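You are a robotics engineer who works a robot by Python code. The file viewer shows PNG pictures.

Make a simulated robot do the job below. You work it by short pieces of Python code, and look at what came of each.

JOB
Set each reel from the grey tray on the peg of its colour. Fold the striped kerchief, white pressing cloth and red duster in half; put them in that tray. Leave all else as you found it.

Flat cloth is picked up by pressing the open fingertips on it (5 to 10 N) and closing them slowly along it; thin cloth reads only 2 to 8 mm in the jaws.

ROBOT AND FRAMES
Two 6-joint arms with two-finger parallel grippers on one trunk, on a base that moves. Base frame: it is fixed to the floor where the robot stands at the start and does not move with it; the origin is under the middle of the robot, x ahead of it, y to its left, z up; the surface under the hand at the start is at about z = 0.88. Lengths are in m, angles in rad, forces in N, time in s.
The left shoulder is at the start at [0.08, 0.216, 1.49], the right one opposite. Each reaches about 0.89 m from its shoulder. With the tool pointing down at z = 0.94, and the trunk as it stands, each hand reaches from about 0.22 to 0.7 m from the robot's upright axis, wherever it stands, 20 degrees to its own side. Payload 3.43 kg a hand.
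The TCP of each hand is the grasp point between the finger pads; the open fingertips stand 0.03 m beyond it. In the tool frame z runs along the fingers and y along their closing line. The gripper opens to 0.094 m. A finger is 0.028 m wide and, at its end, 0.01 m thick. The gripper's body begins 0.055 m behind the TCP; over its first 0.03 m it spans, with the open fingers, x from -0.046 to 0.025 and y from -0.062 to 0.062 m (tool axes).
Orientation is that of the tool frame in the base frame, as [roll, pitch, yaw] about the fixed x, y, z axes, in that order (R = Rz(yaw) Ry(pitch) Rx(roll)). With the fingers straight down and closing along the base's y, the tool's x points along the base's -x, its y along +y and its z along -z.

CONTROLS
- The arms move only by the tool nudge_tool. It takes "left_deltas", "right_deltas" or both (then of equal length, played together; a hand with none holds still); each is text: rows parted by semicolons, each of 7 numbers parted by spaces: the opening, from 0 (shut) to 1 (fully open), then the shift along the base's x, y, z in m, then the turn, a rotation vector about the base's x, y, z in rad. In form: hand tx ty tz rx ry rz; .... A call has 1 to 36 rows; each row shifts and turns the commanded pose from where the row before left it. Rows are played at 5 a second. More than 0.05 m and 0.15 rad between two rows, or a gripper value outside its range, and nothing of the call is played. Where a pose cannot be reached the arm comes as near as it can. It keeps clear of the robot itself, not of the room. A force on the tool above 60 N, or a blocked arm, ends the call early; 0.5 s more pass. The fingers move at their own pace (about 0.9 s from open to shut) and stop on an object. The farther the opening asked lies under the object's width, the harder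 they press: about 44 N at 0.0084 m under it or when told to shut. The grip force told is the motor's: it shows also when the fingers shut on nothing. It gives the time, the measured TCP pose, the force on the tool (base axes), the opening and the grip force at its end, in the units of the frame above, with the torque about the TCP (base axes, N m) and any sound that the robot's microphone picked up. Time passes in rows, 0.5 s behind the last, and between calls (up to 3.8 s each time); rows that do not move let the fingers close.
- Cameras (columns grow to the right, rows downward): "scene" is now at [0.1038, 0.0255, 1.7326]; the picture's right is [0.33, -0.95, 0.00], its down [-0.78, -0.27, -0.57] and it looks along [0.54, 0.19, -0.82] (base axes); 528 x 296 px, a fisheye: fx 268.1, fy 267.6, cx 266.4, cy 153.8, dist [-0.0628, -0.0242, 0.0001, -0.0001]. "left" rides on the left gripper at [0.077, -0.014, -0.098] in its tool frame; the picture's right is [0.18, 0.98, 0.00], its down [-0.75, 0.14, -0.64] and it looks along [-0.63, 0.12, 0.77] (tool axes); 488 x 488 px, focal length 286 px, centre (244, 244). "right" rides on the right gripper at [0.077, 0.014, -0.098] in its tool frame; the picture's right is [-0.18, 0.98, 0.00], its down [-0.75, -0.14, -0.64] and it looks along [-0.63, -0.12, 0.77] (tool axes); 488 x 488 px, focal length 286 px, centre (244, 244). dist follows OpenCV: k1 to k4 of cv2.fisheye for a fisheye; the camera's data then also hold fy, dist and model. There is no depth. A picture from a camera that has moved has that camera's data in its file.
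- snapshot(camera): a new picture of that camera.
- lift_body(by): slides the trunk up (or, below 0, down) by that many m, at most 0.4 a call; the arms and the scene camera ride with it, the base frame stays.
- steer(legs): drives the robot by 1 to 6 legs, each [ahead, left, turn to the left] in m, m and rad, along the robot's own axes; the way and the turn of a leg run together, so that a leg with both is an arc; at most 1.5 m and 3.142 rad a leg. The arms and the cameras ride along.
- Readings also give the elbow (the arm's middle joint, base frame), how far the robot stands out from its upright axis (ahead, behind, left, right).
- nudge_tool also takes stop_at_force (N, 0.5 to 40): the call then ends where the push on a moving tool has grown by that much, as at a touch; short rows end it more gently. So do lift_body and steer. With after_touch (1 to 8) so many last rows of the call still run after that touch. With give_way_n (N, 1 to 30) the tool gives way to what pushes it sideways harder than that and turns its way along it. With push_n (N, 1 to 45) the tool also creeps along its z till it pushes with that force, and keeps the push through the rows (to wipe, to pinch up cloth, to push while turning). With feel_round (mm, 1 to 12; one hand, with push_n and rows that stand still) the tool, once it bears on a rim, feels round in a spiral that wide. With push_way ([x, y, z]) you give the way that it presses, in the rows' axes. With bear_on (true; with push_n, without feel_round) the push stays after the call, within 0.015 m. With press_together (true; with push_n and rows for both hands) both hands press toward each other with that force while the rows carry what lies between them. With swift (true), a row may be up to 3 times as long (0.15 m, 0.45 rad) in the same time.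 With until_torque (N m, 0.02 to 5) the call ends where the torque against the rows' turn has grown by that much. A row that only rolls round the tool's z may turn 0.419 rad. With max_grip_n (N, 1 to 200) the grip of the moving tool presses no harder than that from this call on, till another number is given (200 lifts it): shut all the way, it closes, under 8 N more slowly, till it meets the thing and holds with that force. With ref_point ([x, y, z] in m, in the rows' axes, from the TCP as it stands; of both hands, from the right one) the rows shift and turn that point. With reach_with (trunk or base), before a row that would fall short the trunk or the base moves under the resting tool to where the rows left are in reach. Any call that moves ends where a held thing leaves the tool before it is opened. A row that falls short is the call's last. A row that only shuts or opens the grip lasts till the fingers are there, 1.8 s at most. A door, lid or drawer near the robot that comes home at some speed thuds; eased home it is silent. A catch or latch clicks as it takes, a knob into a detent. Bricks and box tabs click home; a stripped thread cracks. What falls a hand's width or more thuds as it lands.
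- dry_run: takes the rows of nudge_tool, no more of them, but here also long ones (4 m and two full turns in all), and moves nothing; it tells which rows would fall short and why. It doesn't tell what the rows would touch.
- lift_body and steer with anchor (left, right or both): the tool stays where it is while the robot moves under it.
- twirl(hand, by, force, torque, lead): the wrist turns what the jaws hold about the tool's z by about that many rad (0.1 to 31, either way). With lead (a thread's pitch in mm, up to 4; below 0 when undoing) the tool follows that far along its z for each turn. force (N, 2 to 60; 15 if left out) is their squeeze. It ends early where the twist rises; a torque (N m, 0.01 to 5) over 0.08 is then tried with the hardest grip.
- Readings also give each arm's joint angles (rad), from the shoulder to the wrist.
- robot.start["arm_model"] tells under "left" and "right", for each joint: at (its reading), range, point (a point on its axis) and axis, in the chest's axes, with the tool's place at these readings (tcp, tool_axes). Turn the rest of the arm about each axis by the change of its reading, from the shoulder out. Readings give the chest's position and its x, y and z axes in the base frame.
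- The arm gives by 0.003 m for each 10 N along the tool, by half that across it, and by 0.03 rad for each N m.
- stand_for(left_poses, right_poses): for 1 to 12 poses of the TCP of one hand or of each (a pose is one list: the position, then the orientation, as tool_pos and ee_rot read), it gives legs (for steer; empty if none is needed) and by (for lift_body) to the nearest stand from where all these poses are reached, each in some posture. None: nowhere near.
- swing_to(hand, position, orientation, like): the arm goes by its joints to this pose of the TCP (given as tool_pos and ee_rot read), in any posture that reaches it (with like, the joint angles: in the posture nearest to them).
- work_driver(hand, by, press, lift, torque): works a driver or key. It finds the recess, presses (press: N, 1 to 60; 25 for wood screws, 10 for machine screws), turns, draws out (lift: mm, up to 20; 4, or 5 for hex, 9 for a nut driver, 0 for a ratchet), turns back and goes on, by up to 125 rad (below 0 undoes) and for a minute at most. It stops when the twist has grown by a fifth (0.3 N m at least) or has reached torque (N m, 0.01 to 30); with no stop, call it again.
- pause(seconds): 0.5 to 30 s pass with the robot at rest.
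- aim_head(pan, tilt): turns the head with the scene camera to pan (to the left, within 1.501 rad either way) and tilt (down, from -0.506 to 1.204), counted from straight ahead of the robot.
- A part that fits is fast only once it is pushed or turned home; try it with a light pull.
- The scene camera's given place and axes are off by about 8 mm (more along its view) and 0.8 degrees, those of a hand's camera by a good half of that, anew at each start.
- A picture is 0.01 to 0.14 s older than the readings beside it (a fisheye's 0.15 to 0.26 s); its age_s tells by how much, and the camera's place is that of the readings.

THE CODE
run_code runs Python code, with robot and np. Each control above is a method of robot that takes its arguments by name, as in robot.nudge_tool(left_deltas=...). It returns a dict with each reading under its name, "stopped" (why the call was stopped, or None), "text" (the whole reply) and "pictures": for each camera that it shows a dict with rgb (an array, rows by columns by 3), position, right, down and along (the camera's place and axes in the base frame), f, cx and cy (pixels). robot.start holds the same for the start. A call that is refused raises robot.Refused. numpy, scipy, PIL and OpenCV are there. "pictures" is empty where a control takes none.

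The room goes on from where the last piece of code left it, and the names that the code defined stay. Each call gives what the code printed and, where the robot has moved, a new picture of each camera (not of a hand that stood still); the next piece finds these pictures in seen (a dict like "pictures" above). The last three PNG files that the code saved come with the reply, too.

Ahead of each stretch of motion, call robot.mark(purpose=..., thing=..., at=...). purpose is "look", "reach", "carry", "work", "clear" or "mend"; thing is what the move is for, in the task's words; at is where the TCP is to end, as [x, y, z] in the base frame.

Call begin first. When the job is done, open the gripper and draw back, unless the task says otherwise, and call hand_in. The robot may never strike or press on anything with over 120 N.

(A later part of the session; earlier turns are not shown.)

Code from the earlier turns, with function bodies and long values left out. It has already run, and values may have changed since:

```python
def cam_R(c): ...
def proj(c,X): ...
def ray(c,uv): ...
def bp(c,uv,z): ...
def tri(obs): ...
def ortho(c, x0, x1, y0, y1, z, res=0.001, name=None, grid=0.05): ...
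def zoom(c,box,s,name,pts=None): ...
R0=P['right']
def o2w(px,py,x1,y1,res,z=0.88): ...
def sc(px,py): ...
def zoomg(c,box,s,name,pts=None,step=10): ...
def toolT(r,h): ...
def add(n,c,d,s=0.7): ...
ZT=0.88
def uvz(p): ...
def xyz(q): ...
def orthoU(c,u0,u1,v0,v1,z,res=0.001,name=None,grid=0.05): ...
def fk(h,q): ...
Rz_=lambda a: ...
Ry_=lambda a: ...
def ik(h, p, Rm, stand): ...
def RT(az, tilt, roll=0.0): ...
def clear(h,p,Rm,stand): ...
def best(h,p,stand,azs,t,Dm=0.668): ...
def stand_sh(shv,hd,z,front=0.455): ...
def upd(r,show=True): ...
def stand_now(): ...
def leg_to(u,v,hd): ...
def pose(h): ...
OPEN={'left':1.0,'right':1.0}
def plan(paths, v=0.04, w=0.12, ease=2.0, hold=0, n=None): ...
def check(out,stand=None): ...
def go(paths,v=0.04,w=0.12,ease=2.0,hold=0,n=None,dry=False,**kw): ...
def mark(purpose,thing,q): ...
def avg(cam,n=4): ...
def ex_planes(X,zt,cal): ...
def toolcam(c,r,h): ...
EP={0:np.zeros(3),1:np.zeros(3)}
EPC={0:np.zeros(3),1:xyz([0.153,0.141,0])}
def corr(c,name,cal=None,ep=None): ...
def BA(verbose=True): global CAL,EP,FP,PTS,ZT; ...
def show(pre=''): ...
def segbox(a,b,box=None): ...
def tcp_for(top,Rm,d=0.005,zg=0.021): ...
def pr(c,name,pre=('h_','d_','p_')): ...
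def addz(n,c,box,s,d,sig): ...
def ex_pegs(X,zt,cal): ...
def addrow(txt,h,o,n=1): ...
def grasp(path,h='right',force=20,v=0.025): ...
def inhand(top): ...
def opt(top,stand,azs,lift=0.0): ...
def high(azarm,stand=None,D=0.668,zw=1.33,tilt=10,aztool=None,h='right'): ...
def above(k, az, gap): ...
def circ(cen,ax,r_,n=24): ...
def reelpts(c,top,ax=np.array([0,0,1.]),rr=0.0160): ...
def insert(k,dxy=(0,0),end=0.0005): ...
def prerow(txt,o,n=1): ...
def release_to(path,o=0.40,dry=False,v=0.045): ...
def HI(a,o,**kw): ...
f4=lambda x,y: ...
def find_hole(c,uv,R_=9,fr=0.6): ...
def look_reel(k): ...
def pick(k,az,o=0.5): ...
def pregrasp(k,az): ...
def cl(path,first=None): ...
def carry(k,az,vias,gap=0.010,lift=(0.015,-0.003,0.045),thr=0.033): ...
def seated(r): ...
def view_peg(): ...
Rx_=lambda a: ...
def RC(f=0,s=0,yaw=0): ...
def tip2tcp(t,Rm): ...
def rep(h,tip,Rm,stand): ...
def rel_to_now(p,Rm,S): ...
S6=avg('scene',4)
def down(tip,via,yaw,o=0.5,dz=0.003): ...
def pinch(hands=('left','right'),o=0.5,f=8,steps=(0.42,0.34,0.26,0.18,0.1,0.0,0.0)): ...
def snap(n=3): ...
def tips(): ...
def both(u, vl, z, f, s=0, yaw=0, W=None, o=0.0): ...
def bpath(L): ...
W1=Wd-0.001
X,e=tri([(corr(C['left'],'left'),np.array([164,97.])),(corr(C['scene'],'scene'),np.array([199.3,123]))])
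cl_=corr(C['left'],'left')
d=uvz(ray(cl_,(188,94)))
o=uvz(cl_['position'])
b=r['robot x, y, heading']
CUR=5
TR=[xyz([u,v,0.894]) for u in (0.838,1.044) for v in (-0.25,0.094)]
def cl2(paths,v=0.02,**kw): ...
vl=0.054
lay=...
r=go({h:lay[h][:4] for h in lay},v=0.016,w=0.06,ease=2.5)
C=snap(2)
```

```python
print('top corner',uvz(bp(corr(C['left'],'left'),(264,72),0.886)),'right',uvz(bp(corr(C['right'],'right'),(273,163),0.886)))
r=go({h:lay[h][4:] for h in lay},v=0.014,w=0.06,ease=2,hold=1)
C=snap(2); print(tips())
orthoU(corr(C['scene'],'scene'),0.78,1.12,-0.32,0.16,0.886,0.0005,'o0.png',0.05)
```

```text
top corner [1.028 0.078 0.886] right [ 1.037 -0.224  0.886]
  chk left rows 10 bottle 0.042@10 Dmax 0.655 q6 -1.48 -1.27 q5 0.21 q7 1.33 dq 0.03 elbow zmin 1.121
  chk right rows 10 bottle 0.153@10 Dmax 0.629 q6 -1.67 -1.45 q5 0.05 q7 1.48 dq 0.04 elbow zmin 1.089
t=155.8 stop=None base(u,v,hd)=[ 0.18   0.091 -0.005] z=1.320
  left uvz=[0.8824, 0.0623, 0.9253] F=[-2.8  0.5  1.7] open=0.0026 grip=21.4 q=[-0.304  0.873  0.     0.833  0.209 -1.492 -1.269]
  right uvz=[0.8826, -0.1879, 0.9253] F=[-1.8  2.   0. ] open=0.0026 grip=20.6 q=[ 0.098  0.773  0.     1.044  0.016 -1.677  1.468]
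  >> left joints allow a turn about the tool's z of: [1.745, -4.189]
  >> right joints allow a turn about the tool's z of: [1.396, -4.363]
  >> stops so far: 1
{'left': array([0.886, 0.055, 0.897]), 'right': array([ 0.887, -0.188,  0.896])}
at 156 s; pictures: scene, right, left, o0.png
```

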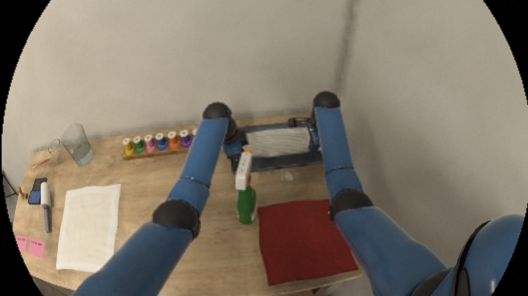

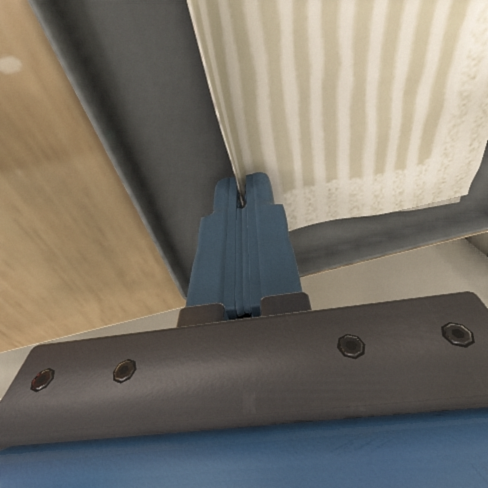

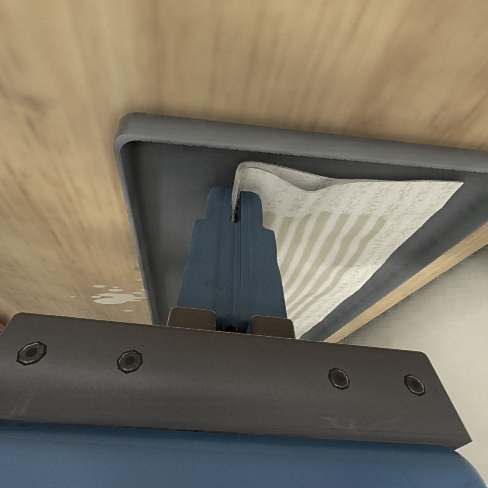

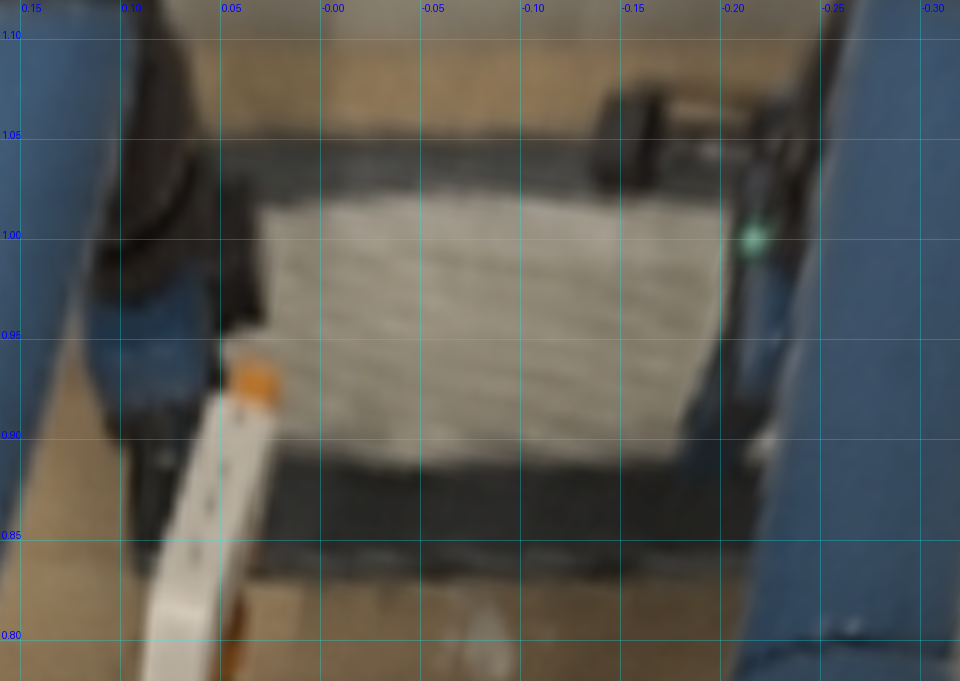

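```python
def letgo(u0,vl,z0,W,s=15,f=8,end=None,o=0.28,o2=0.5):
    L=[both(u0-0.016,vl,z0+0.012,f,s,0,W,o),both(u0-0.016,vl+0.003,z0+0.045,f+2,s,0,W,o),both(0.925,vl+0.045,1.04,18,9,0,W,o2),end or both(0.985,0.17,1.105,28,0,0,0.23,o2)]
    P_=bpath(L); txt,out,N=plan(P_,v=0.03,w=0.1,ease=3); check(out); prerow(txt,{'left':o,'right':o})
    cb=min(clear(h,p,Rm,stand_now())[0] for h in out for p,Rm in zip(out[h][0],out[h][1].as_matrix())); assert cb>0.022,cb
    return txt,P_
txt,P_=letgo(0.887,vl,0.896,W1)
mark('clear','striped kerchief',P_['right'][-1][0])
r=upd(robot.nudge_tool(**txt)); OPEN.update(left=0.5,right=0.5)
C=snap(3)
orthoU(corr(C['scene'],'scene'),0.78,1.12,-0.32,0.16,0.886,0.0005,'o0.png',0.05)
orthoU(corr(C['left'],'left'),0.78,1.12,-0.32,0.16,0.886,0.0005,'o1.png',0.05)
```

```text
chk left rows 13 bottle 0.035@4 Dmax 0.655 q6 -1.72 -1.48 q5 0.21 q7 1.38 dq 0.1 elbow zmin 1.098
  chk right rows 13 bottle 0.113@13 Dmax 0.628 q6 -1.86 -1.66 q5 0.05 q7 1.66 dq 0.08 elbow zmin 1.075
t=160.1 stop=None base(u,v,hd)=[ 0.18   0.091 -0.005] z=1.320
  left uvz=[0.9712, 0.1698, 1.131] F=[-1.1 -0.7 -0.8] open=0.0467 grip=0.0 q=[-0.211  1.073  0.     1.04  -0.101 -1.639 -1.384]
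  right uvz=[0.9714, -0.0599, 1.1323] F=[ 0.3 -0.4  1. ] open=0.0474 grip=0.1 q=[-0.113  1.054  0.     1.091 -0.052 -1.669  1.66 ]
  >> left joints allow a turn about the tool's z of: [1.571, -4.363]
  >> right joints allow a turn about the tool's z of: [1.222, -4.538]
  >> stops so far: 1
at 160 s; pictures: scene, right, left, o0.png, o1.png
```

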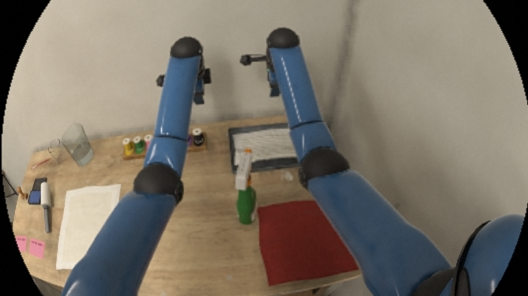

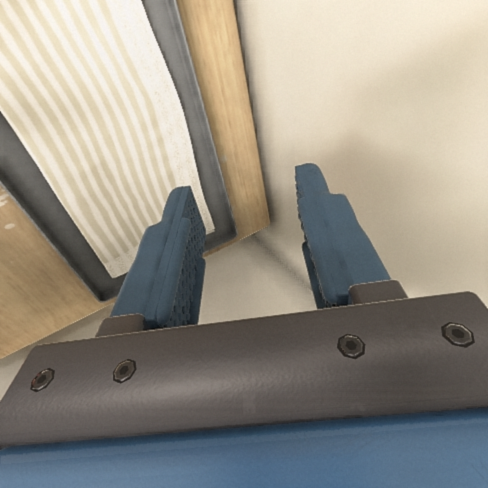

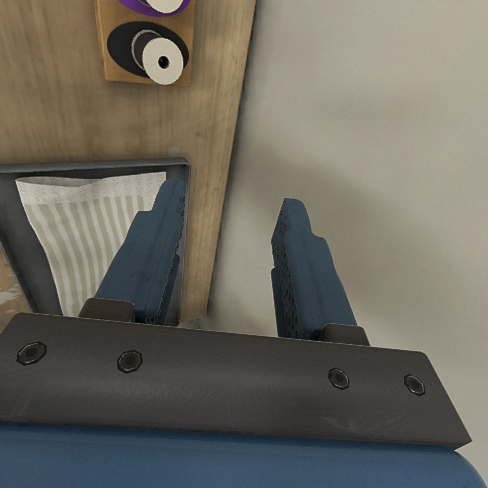

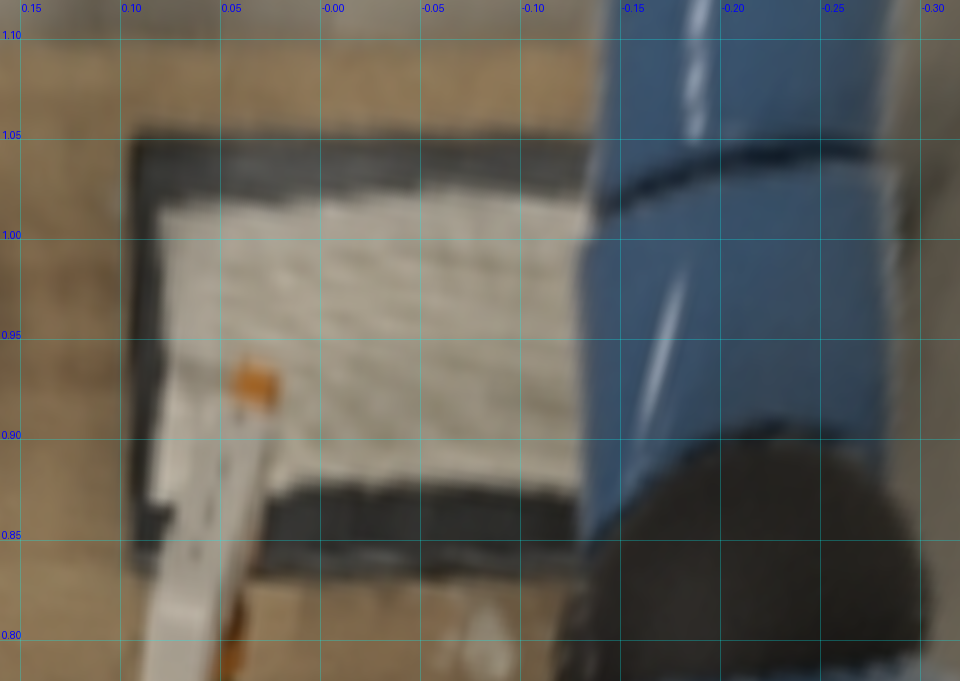

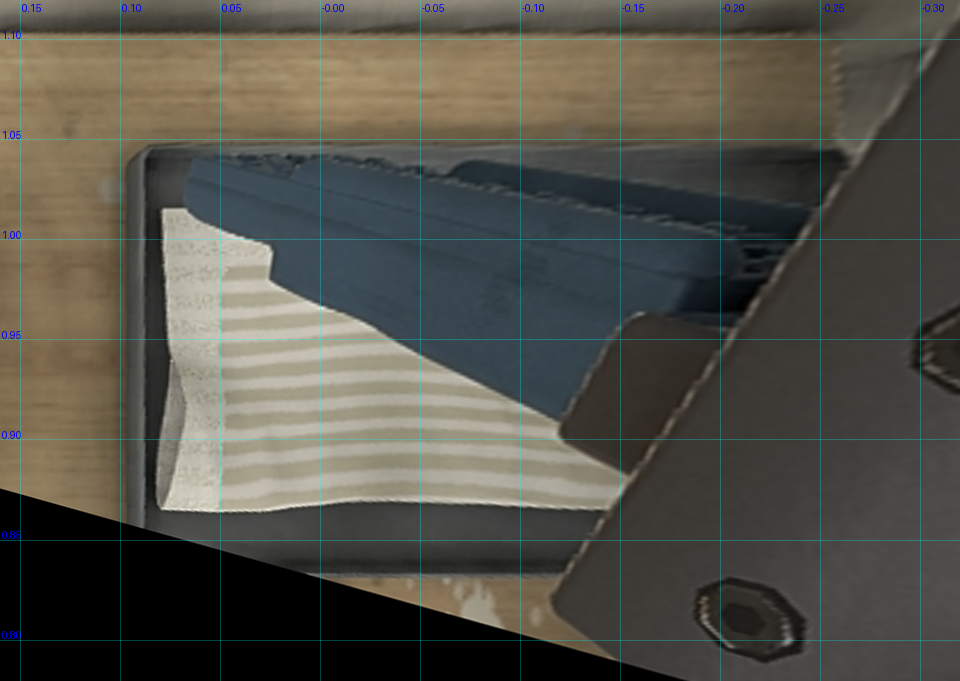

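```python
def ride(S,thr=0.035):
    s=stand_now(); o=[]
    for f in np.linspace(0,1,17):
        d=(np.array(S)-s)*f; o.append([int(1000*clear(h,pose(h)[0]+[d[0],d[1],0],pose(h)[1],tuple(np.array(s)+d))[0]) for h in ('left','right')])
    print(np.array(o).T); return np.min(o)/1000>thr
def drive(S):
    global CUR
    r=upd(robot.steer(legs=[leg_to(*S[:3])])); b=r['robot x, y, heading']; CUR+=1; EP[CUR]=np.zeros(3); EPC[CUR]=np.array([b[0],b[1],0]); return r
SW=(0.03,0.635,0,1.32)
assert ride(SW)
mark('reach','white pressing cloth',[0.671,0.517,0.912])
r=drive(SW)
C=snap(3)
orthoU(corr(C['scene'],'scene'),0.42,0.92,0.40,0.90,ZT,0.0005,'o0.png',0.05)
```

```text
[[123 154 185 207 231 257 285 314 343 373 402 432 461 492 522 554 586]
 [114  92  74  62  59  65  77  97 121 148 177 207 238 270 303 334 364]]
t=164.2 stop=None base(u,v,hd)=[0.028 0.63  0.006] z=1.320
  left uvz=[0.8148, 0.719, 1.1309] F=[-1.8  1.8  1.4] open=0.0467 grip=0.1 q=[-0.213  1.068  0.     1.051 -0.105 -1.637 -1.386]
  right uvz=[0.8181, 0.4895, 1.1325] F=[1.7 0.6 0.2] open=0.0474 grip=0.1 q=[-0.113  1.054  0.     1.091 -0.052 -1.669  1.66 ]
  >> stops so far: 1
at 164 s; pictures: scene, right, left, o0.png
```

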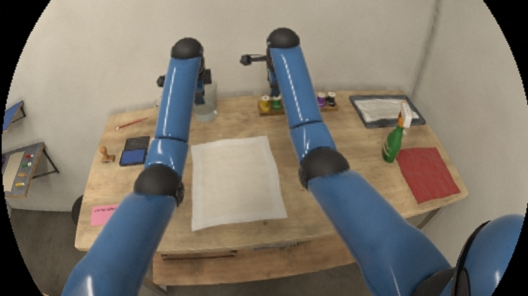

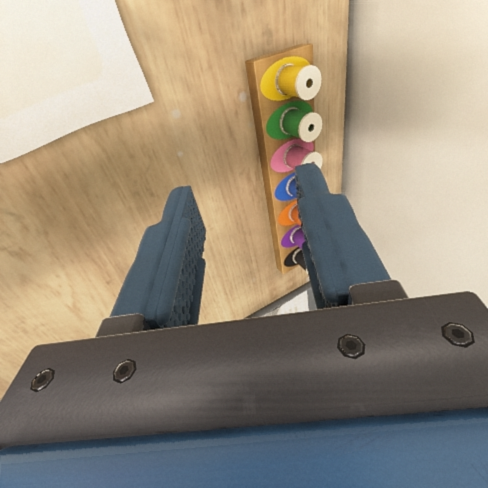

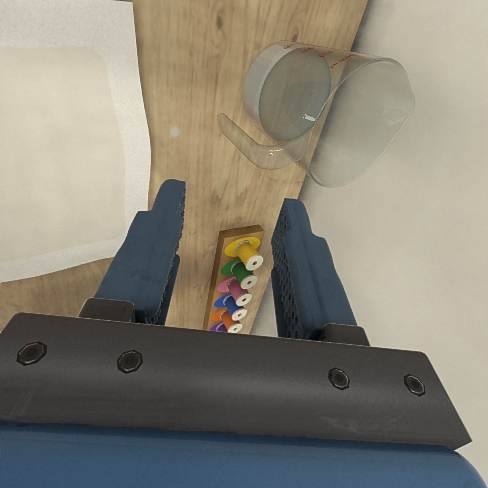

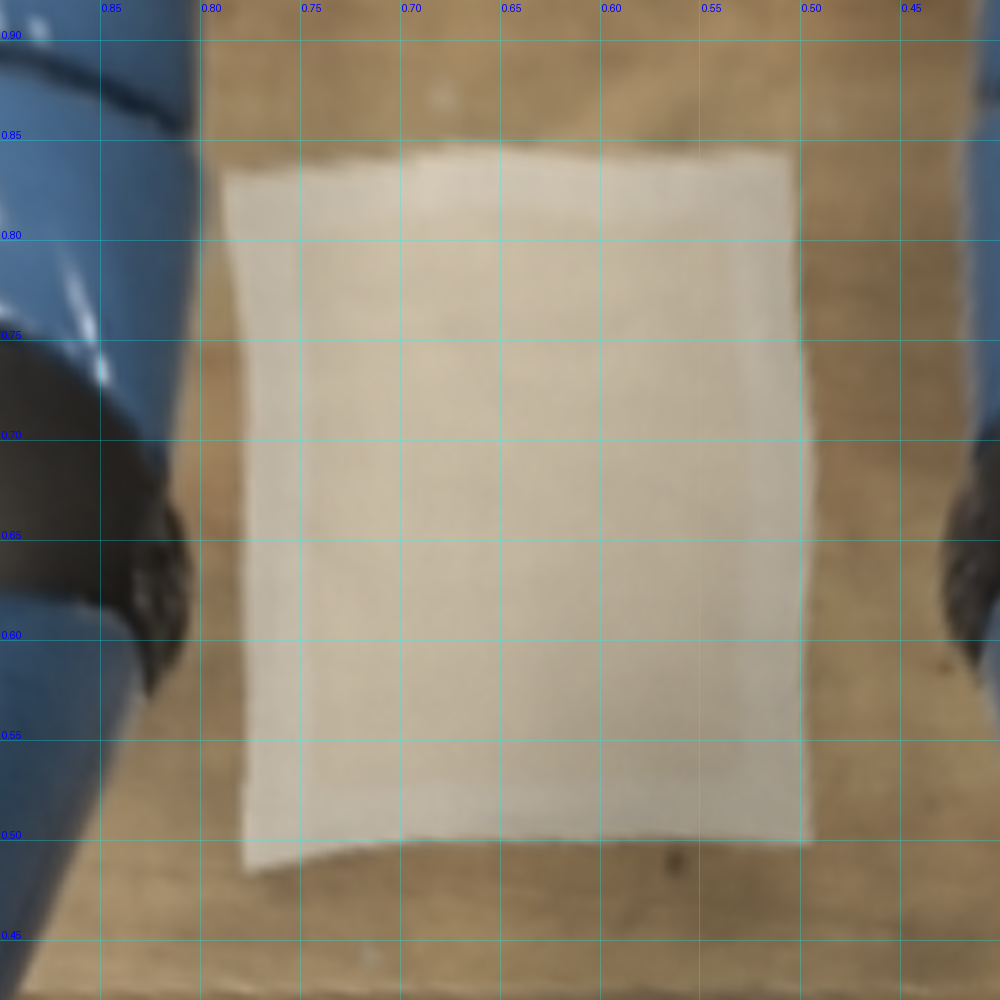

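```python
cl_=corr(C['left'],'left')
for uv in [(220,116),(262,166),(335,185)]: print(uv,[uvz(bp(cl_,uv,z)) for z in (0.9,0.95,1.0,1.05)])
print('FL',uvz(bp(cl_,(132,2),ZT+0.001)),'FR',uvz(bp(corr(C['right'],'right'),(154,102),ZT+0.001)))
WL=np.array([0.6635,0.752,ZT]); WR=np.array([0.672,0.518,ZT]); yw=2.1
def down2(tip,yaw,o=0.5):
    return [(tip2tcp(tip+[0.085,0,0.15],RC(21,0,yaw/2)),RC(21,0,yaw/2),o),(tip2tcp(tip+[0.025,0,0.07],RC(11,0,yaw)),RC(11,0,yaw),o),(tip2tcp(tip+[0,0,0.018],RC(0,0,yaw)),RC(0,0,yaw),o),(tip2tcp(tip+[0,0,0.003],RC(0,0,yaw)),RC(0,0,yaw),o)]
paths={'left':down2(WL,yw),'right':down2(WR,yw)}
txt=cl2(paths,v=0.04,ease=3,hold=2)
r=upd(robot.nudge_tool(**txt))
```

```text
(220, 116) [array([0.92 , 0.702, 0.9  ]), array([0.894, 0.718, 0.95 ]), array([0.869, 0.733, 1.   ]), array([0.843, 0.749, 1.05 ])]
(262, 166) [array([0.996, 0.637, 0.9  ]), array([0.958, 0.663, 0.95 ]), array([0.92 , 0.689, 1.   ]), array([0.882, 0.716, 1.05 ])]
(335, 185) [array([1.165, 0.593, 0.9  ]), array([1.1  , 0.626, 0.95 ]), array([1.035, 0.659, 1.   ]), array([0.97 , 0.693, 1.05 ])]
FL [0.832 0.787 0.882] FR [0.844 0.501 0.882]
  chk left rows 11 bottle 0.589@0 Dmax 0.625 q6 -1.93 -1.64 q5 0.11 q7 1.41 dq 0.1 elbow zmin 1.056
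  chk right rows 11 bottle 0.368@0 Dmax 0.619 q6 -1.91 -1.67 q5 0.06 q7 1.72 dq 0.09 elbow zmin 1.061
   left [588, 590, 595, 603, 609, 608, 607, 605, 605, 605, 606, 605]
   right [368, 368, 371, 374, 377, 375, 374, 372, 371, 371, 371, 371]
13 every row is in reach
t=167.8 stop=None base(u,v,hd)=[0.028 0.63  0.006] z=1.320
  left uvz=[0.6637, 0.7515, 0.9136] F=[-2.6  1.5  1.5] open=0.0467 grip=0.1 q=[-0.173  0.663  0.     1.216  0.    -1.881 -1.368]
  right uvz=[0.6723, 0.518, 0.9129] F=[-0.5  0.2 -0.6] open=0.0474 grip=0.0 q=[-0.175  0.688  0.     1.171  0.005 -1.857  1.717]
  >> left joints allow a turn about the tool's z of: [1.571, -4.363]
  >> right joints allow a turn about the tool's z of: [1.222, -4.712]
  >> stops so far: 1
at 168 s; pictures: scene, right, left
```

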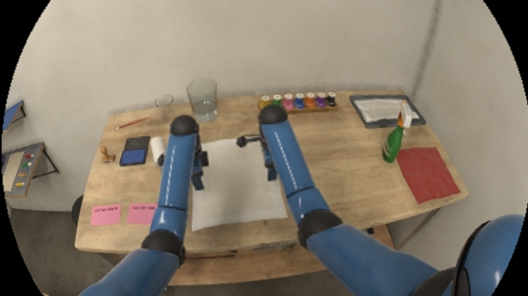

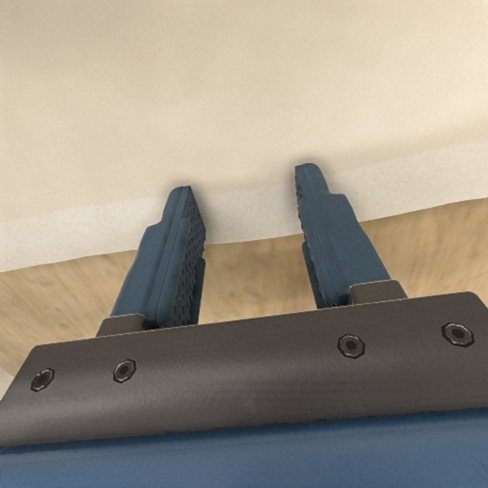

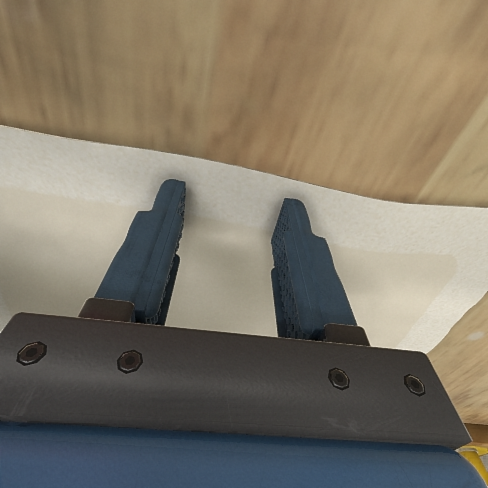

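```python
mark('work','white pressing cloth',pose('right')[0])
r=pinch()
C=snap(2)
orthoU(corr(C['scene'],'scene'),0.42,0.92,0.40,0.90,ZT,0.0007,'o0.png',0.05)
t=tips(); Wd=np.linalg.norm((t['left']-t['right'])[:2]); print(t,Wd)
```

```text
t=176.5 stop=None base(u,v,hd)=[0.028 0.63  0.006] z=1.320
  left uvz=[0.6631, 0.7508, 0.9113] F=[-1.1  0.7  5.7] open=0.0026 grip=26.3 q=[-0.173  0.663  0.     1.206  0.    -1.866 -1.365]
  right uvz=[0.672, 0.5184, 0.9112] F=[-2.   0.  10.1] open=0.0029 grip=19.5 q=[-0.178  0.691  0.     1.155 -0.003 -1.845  1.719]
  >> left joints allow a turn about the tool's z of: [1.571, -4.363]
  >> right joints allow a turn about the tool's z of: [1.222, -4.712]
  >> stops so far: 1
{'left': array([0.663, 0.751, 0.881]), 'right': array([0.672, 0.518, 0.881])} 0.2325455785951045
at 177 s; pictures: scene, right, left, o0.png
```

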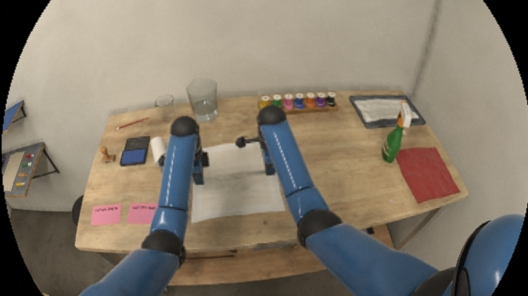

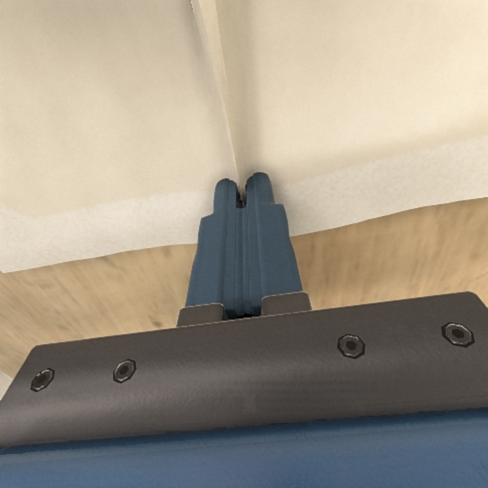

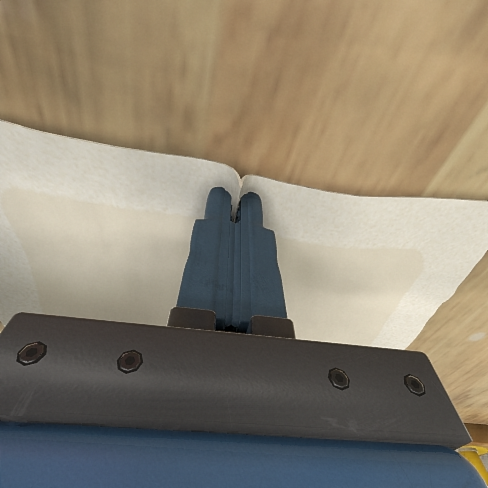

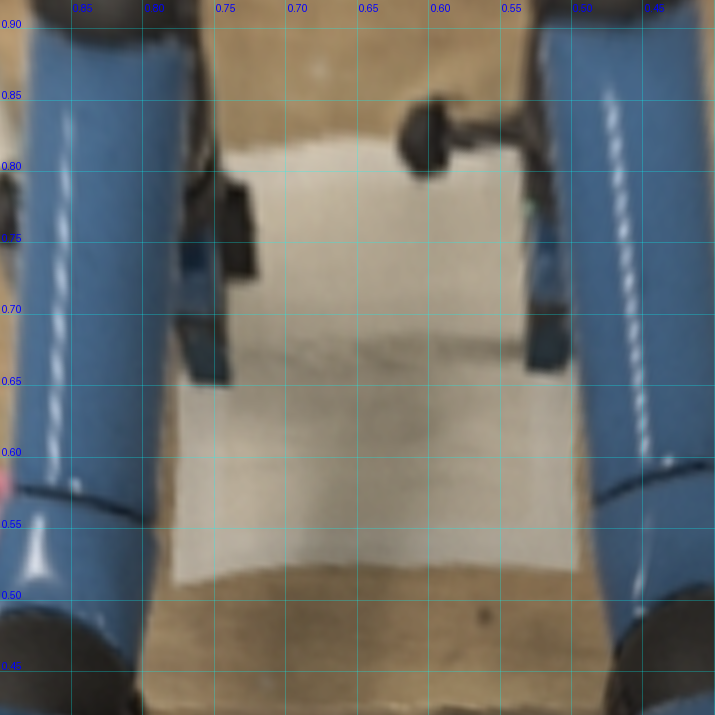

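```python
W1=Wd-0.001
lift=bpath([both(0.671,0.751,0.918,4,0,2.1,W1),both(0.70,0.746,0.985,13,0,1.6,W1),both(0.755,0.72,1.06,21,0,1,W1),both(0.80,0.668,1.108,26,0,0,W1),both(0.835,0.625,1.133,30,0,0,W1)])
txt=cl2(lift,v=0.022,ease=3,hold=1)
mark('work','white pressing cloth',lift['right'][-1][0])
r=upd(robot.nudge_tool(**txt))
C=snap(); zoomg(C['scene'],(190,30,390,180),7,'z0.png'); print(tips())
STR=(0.170,0.085,0,1.32); print(ride(STR))
```

```text
chk left rows 19 bottle 0.503@19 Dmax 0.650 q6 -1.95 -1.55 q5 0.17 q7 1.38 dq 0.08 elbow zmin 1.054
  chk right rows 19 bottle 0.286@19 Dmax 0.609 q6 -1.93 -1.7 q5 0.04 q7 1.72 dq 0.07 elbow zmin 1.060
   left [604, 604, 604, 604, 604, 603, 602, 601, 596, 591, 585, 579, 570, 558, 546, 534, 522, 512, 505, 503]
   right [372, 372, 373, 373, 373, 372, 372, 369, 365, 360, 355, 349, 341, 331, 320, 310, 300, 292, 287, 285]
20 every row is in reach
t=181.2 stop=None base(u,v,hd)=[0.028 0.63  0.006] z=1.320
  left uvz=[0.8205, 0.6256, 1.1538] F=[-1.1  1.6  1.2] open=0.0026 grip=44.2 q=[-0.349  1.203  0.     0.831 -0.169 -1.545 -1.262]
  right uvz=[0.8204, 0.3933, 1.1533] F=[0.7 0.8 0.2] open=0.0026 grip=19.2 q=[ 0.04   1.054  0.     1.152  0.019 -1.686  1.539]
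  >> left joints allow a turn about the tool's z of: [1.745, -4.189]
  >> right joints allow a turn about the tool's z of: [1.396, -4.538]
  >> stops so far: 1
{'left': array([0.835, 0.626, 1.128]), 'right': array([0.835, 0.393, 1.127])}
[[503 471 441 411 381 352 322 293 264 236 209 184 163 145 132 124 114]
 [283 254 225 197 168 141 117  97  83  77  74  73  80  93 112 135 161]]
True
at 181 s; pictures: scene, right, left, z0.png
```

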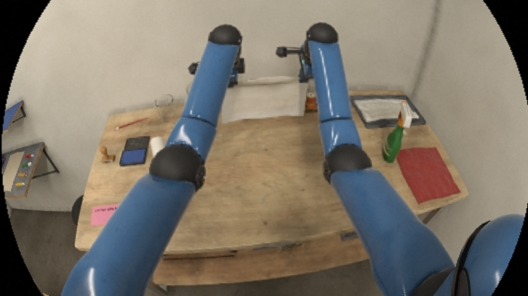

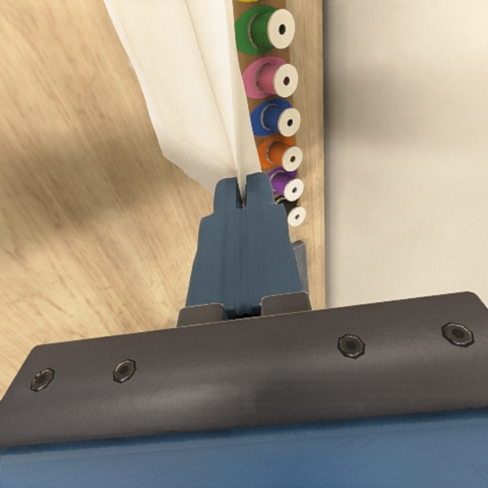

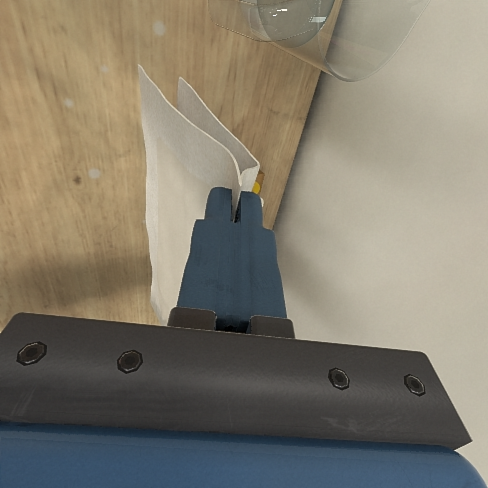

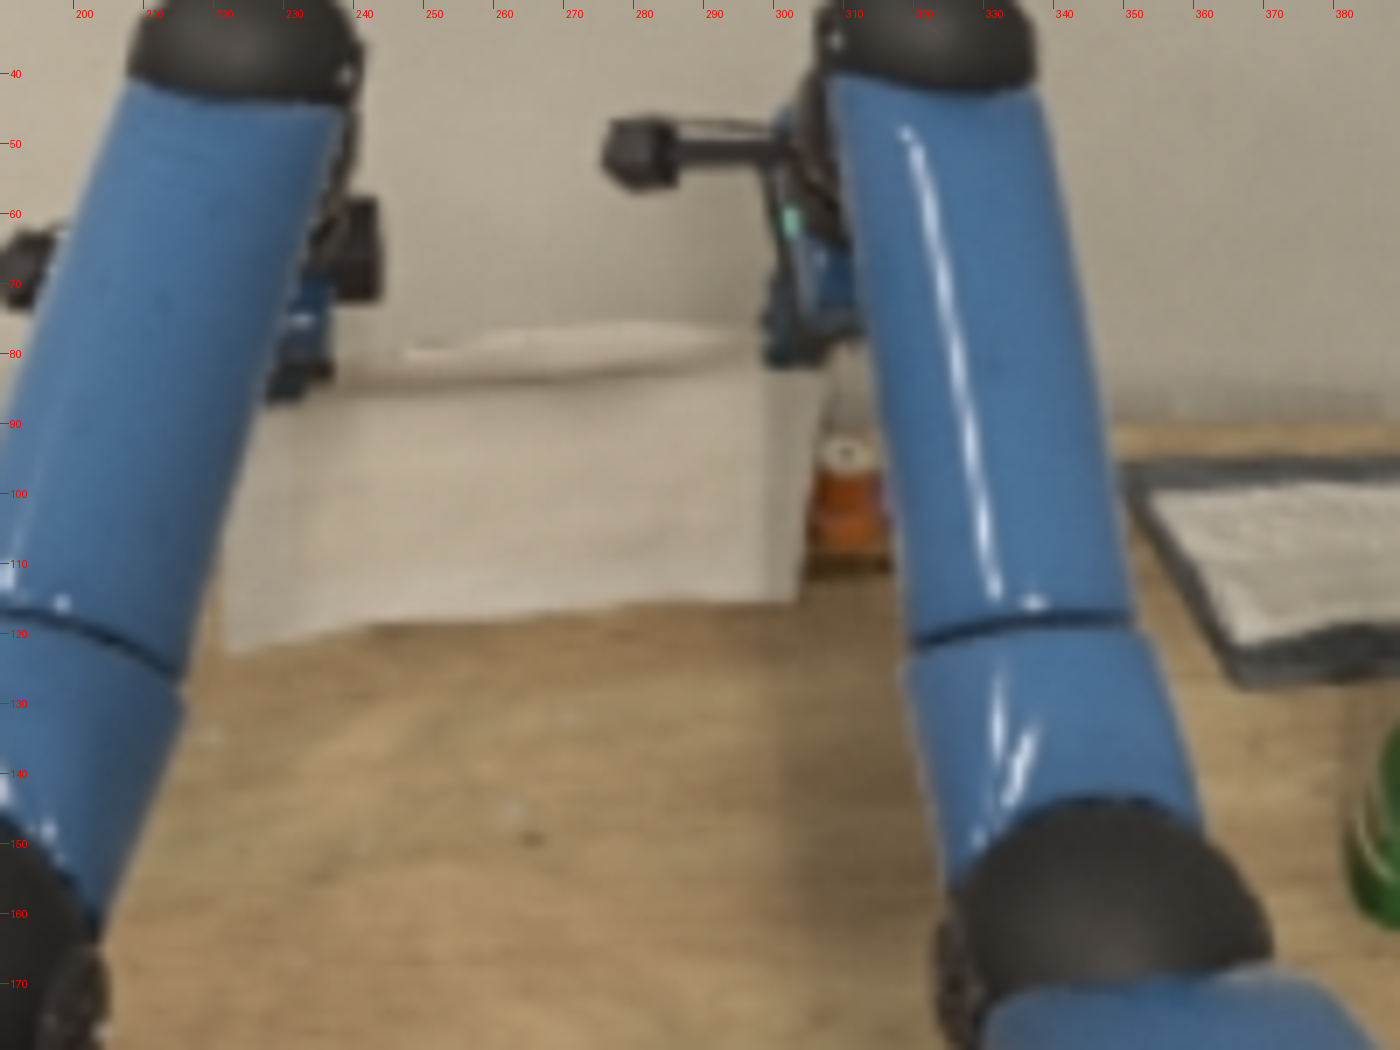

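```python
X,e=tri([(corr(C['left'],'left'),np.array([138.5,64.])),(corr(C['scene'],'scene'),np.array([221.8,122.8]))]); print(uvz(X),e)
cl_=corr(C['left'],'left'); d=uvz(ray(cl_,(182,76))); o=uvz(cl_['position']); print('other corner',o+d*(uvz(X)[2]-o[2])/d[2])
mark('carry','white pressing cloth',[0.96,-0.15,1.153])
STR=(0.168,0.08,0,1.32)
r=drive(STR); C=snap(2); print(tips())
```

```text
[0.829 0.66  0.976] [array([-0.1, -0.3]), array([ 0., -0.])]
other corner [0.864 0.655 0.976]
t=185.0 stop=None base(u,v,hd)=[ 0.172  0.108 -0.003] z=1.320
  left uvz=[0.9658, 0.0971, 1.1538] F=[-1.1  0.1 -0.2] open=0.0026 grip=44.2 q=[-0.351  1.203  0.     0.831 -0.169 -1.545 -1.262]
  right uvz=[0.9637, -0.1359, 1.1527] F=[0.4 0.8 1.5] open=0.0026 grip=19.4 q=[ 0.042  1.052  0.     1.152  0.021 -1.686  1.538]
  >> stops so far: 1
{'left': array([0.981, 0.097, 1.128]), 'right': array([ 0.979, -0.136,  1.127])}
at 186 s; pictures: scene, right, left
```

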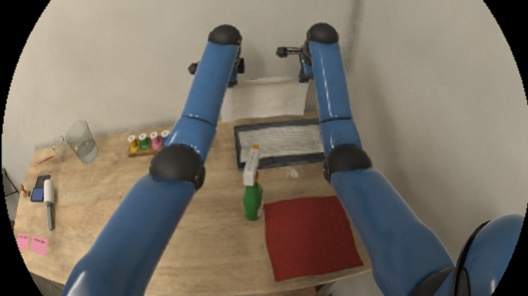

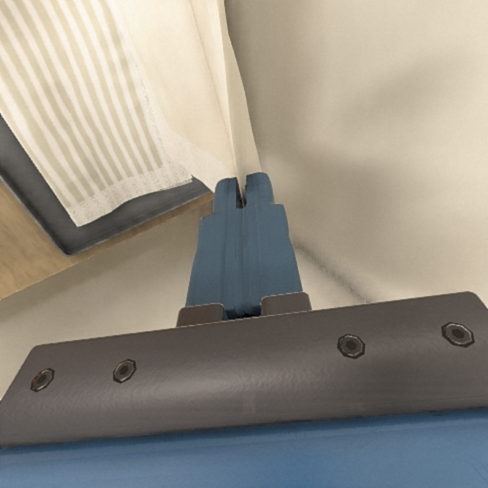

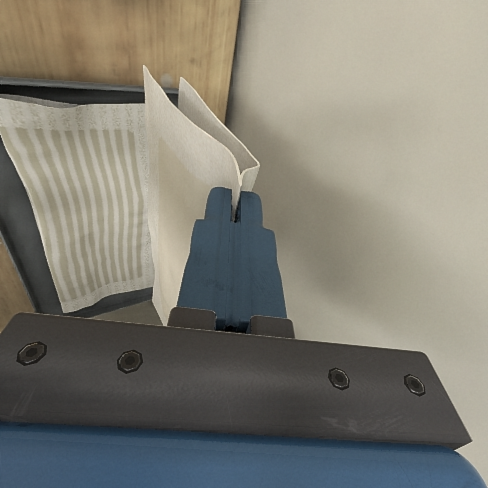

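```python
vl=0.046
lay=bpath([both(1.02,0.066,1.095,40,10,0,W1),both(1.036,vl+0.002,1.057,45,15,0,W1),both(1.026,vl,1.033,43,16,0,W1),both(0.987,vl,1.0,33,17,0,W1),both(0.937,vl,0.958,21,17,0,W1),both(0.898,vl,0.923,12,17,0,W1),both(0.878,vl,0.905,8,17,0,W1)])
txt=cl2(lay,v=0.016,w=0.06,ease=3,hold=1)
mark('carry','white pressing cloth',lay['right'][-1][0])
r=go({h:lay[h][:4] for h in lay},v=0.016,w=0.06,ease=2.5)
C=snap(2)
```

```text
chk left rows 23 bottle 0.043@23 Dmax 0.668 q6 -1.54 -0.94 q5 0.24 q7 1.36 dq 0.09 elbow zmin 1.130
  chk right rows 23 bottle 0.145@0 Dmax 0.632 q6 -1.69 -1.17 q5 0.09 q7 1.54 dq 0.07 elbow zmin 1.091
   left [128, 128, 127, 126, 122, 116, 109, 102, 93, 85, 78, 75, 73, 71, 68, 64, 61, 58, 54, 51, 48, 45, 43, 43]
   right [145, 145, 147, 149, 151, 153, 155, 157, 157, 156, 155, 154, 154, 153, 153, 152, 151, 150, 150, 149, 148, 148, 148, 148]
24 every row is in reach
  chk left rows 15 bottle 0.071@15 Dmax 0.668 q6 -1.54 -0.94 q5 0.17 q7 1.36 dq 0.09 elbow zmin 1.163
  chk right rows 15 bottle 0.145@0 Dmax 0.632 q6 -1.68 -1.17 q5 0.09 q7 1.54 dq 0.07 elbow zmin 1.118
t=189.3 stop=None base(u,v,hd)=[ 0.172  0.108 -0.003] z=1.320
  left uvz=[0.971, 0.0554, 1.0239] F=[-0.7 -0.6  0.8] open=0.0026 grip=43.7 q=[-0.325  1.016  0.     0.759  0.122 -1.143 -1.351]
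  right uvz=[0.9702, -0.1838, 1.0251] F=[2.  1.4 1.9] open=0.0026 grip=19.2 q=[ 0.122  0.873  0.     1.07   0.072 -1.365  1.449]
  >> left joints allow a turn about the tool's z of: [1.571, -4.363]
  >> right joints allow a turn about the tool's z of: [1.571, -4.363]
  >> stops so far: 1
at 189 s; pictures: scene, right, left
```

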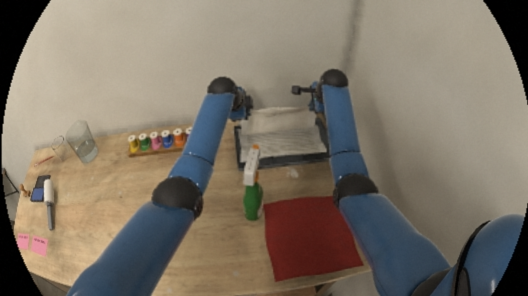

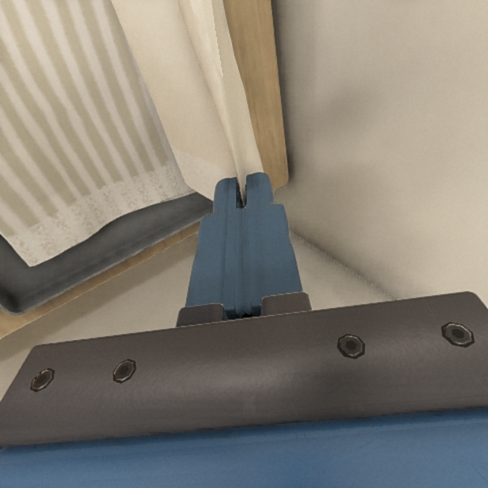

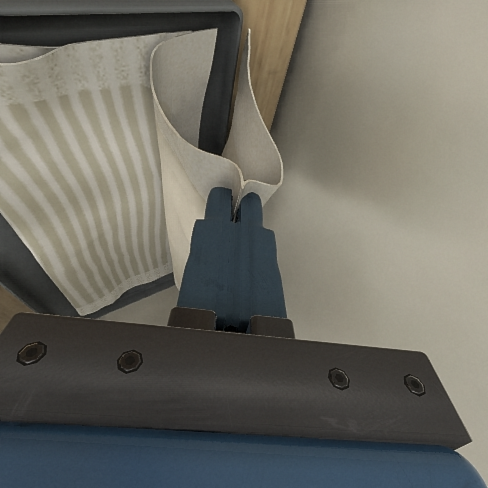

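```python
lay2=bpath([both(0.952,vl,0.986,26,17,0,W1),both(0.916,vl,0.957,17,17,0,W1),both(0.89,vl,0.924,11,17,0,W1),both(0.877,vl,0.906,8,17,0,W1)])
r=go(lay2,v=0.014,w=0.06,ease=2,hold=1)
C=snap(2); print(tips())
orthoU(corr(C['scene'],'scene'),0.78,1.12,-0.32,0.16,0.89,0.0005,'o0.png',0.05)
```

```text
chk left rows 12 bottle 0.043@12 Dmax 0.660 q6 -1.46 -1.14 q5 0.24 q7 1.35 dq 0.06 elbow zmin 1.128
  chk right rows 12 bottle 0.148@12 Dmax 0.625 q6 -1.7 -1.36 q5 0.07 q7 1.45 dq 0.06 elbow zmin 1.090
t=192.1 stop=None base(u,v,hd)=[ 0.172  0.108 -0.003] z=1.320
  left uvz=[0.8731, 0.0544, 0.9347] F=[-1.7 -1.2  0.6] open=0.0026 grip=43.9 q=[-0.337  0.909  0.     0.784  0.236 -1.461 -1.244]
  right uvz=[0.8729, -0.186, 0.9361] F=[ 0.6  3.8 -0.6] open=0.0026 grip=18.5 q=[ 0.129  0.791  0.     1.047  0.021 -1.707  1.447]
  >> left joints allow a turn about the tool's z of: [1.745, -4.189]
  >> right joints allow a turn about the tool's z of: [1.571, -4.363]
  >> stops so far: 1
{'left': array([0.877, 0.046, 0.906]), 'right': array([ 0.877, -0.186,  0.906])}
at 192 s; pictures: scene, right, left, o0.png
```

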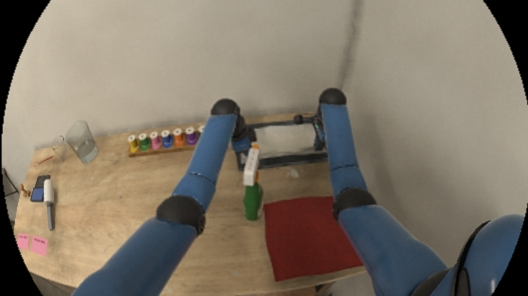

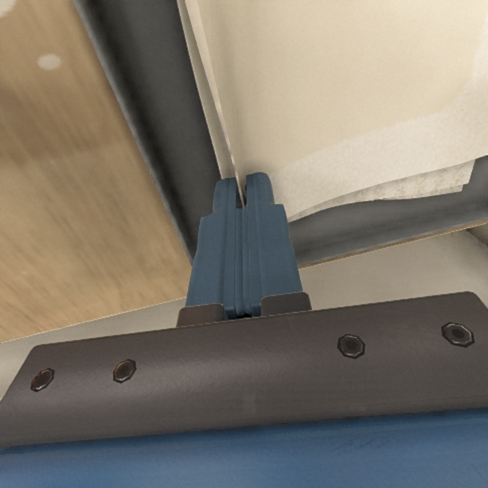

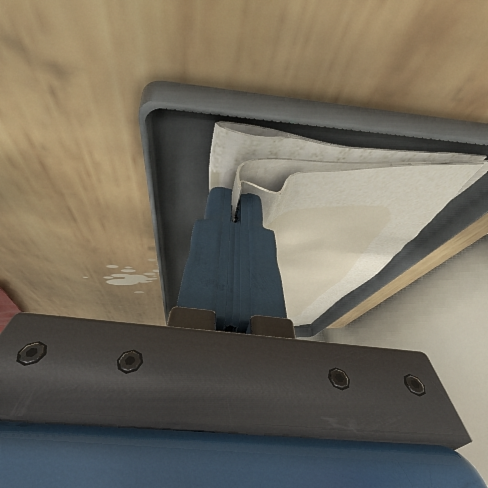

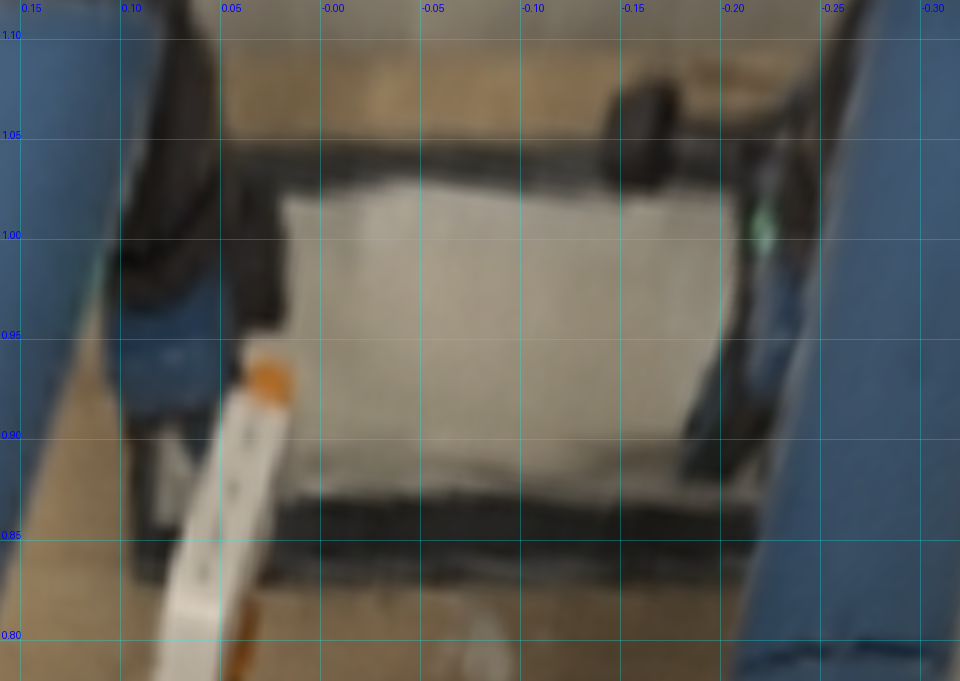

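```python
orthoU(corr(S6,'scene'),0.40,0.78,-0.32,0.12,ZT,0.0005,'o0.png',0.05)
orthoU(corr(C['scene'],'scene'),0.40,0.78,-0.32,0.12,ZT,0.0005,'o1.png',0.05)
orthoU(corr(R0,'right'),0.40,0.78,-0.32,0.12,ZT,0.0005,'o2.png',0.05)
s=stand_now(); SH=s[:3]+(1.49,)
for nm,a in [('pinch',both(0.574,0.015,0.881,0,0,0,0.205)),('up1',both(0.585,0.0,0.96,8,0,0,0.205)),('up2',both(0.62,-0.035,1.04,17,0,0,0.205)),('up3',both(0.70,-0.045,1.11,24,0,0,0.205)),('up4',both(0.83,-0.035,1.17,30,4,0,0.205)),('pre',both(1.0,0.045,1.21,38,13,0,0.205))]:
    print(nm,[(int(1000*c[0]),round(c[1],3),round(c[2][5],2)) for c in (clear(h,x[0],x[1],SH) for h,x in zip(('left','right'),a))],[ik(h,x[0],x[1],SH)[2] for h,x in zip(('left','right'),a)])
```

```text
pinch [(11, 0.582, -1.58), (138, 0.501, -1.65)] [array([0.344, 0.235, 1.149]), array([ 0.264, -0.111,  1.126])]
up1 [(29, 0.532, -1.73), (162, 0.434, -1.76)] [array([0.337, 0.232, 1.148]), array([ 0.255, -0.109,  1.126])]
up2 [(68, 0.518, -1.81), (203, 0.398, -1.85)] [array([0.357, 0.198, 1.165]), array([ 0.287, -0.124,  1.128])]
up3 [(93, 0.536, -1.79), (216, 0.415, -1.89)] [array([0.402, 0.167, 1.197]), array([ 0.359, -0.151,  1.145])]
up4 [(99, 0.586, -1.6), (234, 0.494, -1.77)] [array([0.475, 0.158, 1.254]), array([ 0.457, -0.167,  1.196])]
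pre [(175, 0.655, -1.15), (227, 0.614, -1.36)] [array([0.563, 0.208, 1.34 ]), array([ 0.554, -0.134,  1.291])]
at 192 s; pictures: o0.png, o1.png, o2.png
```

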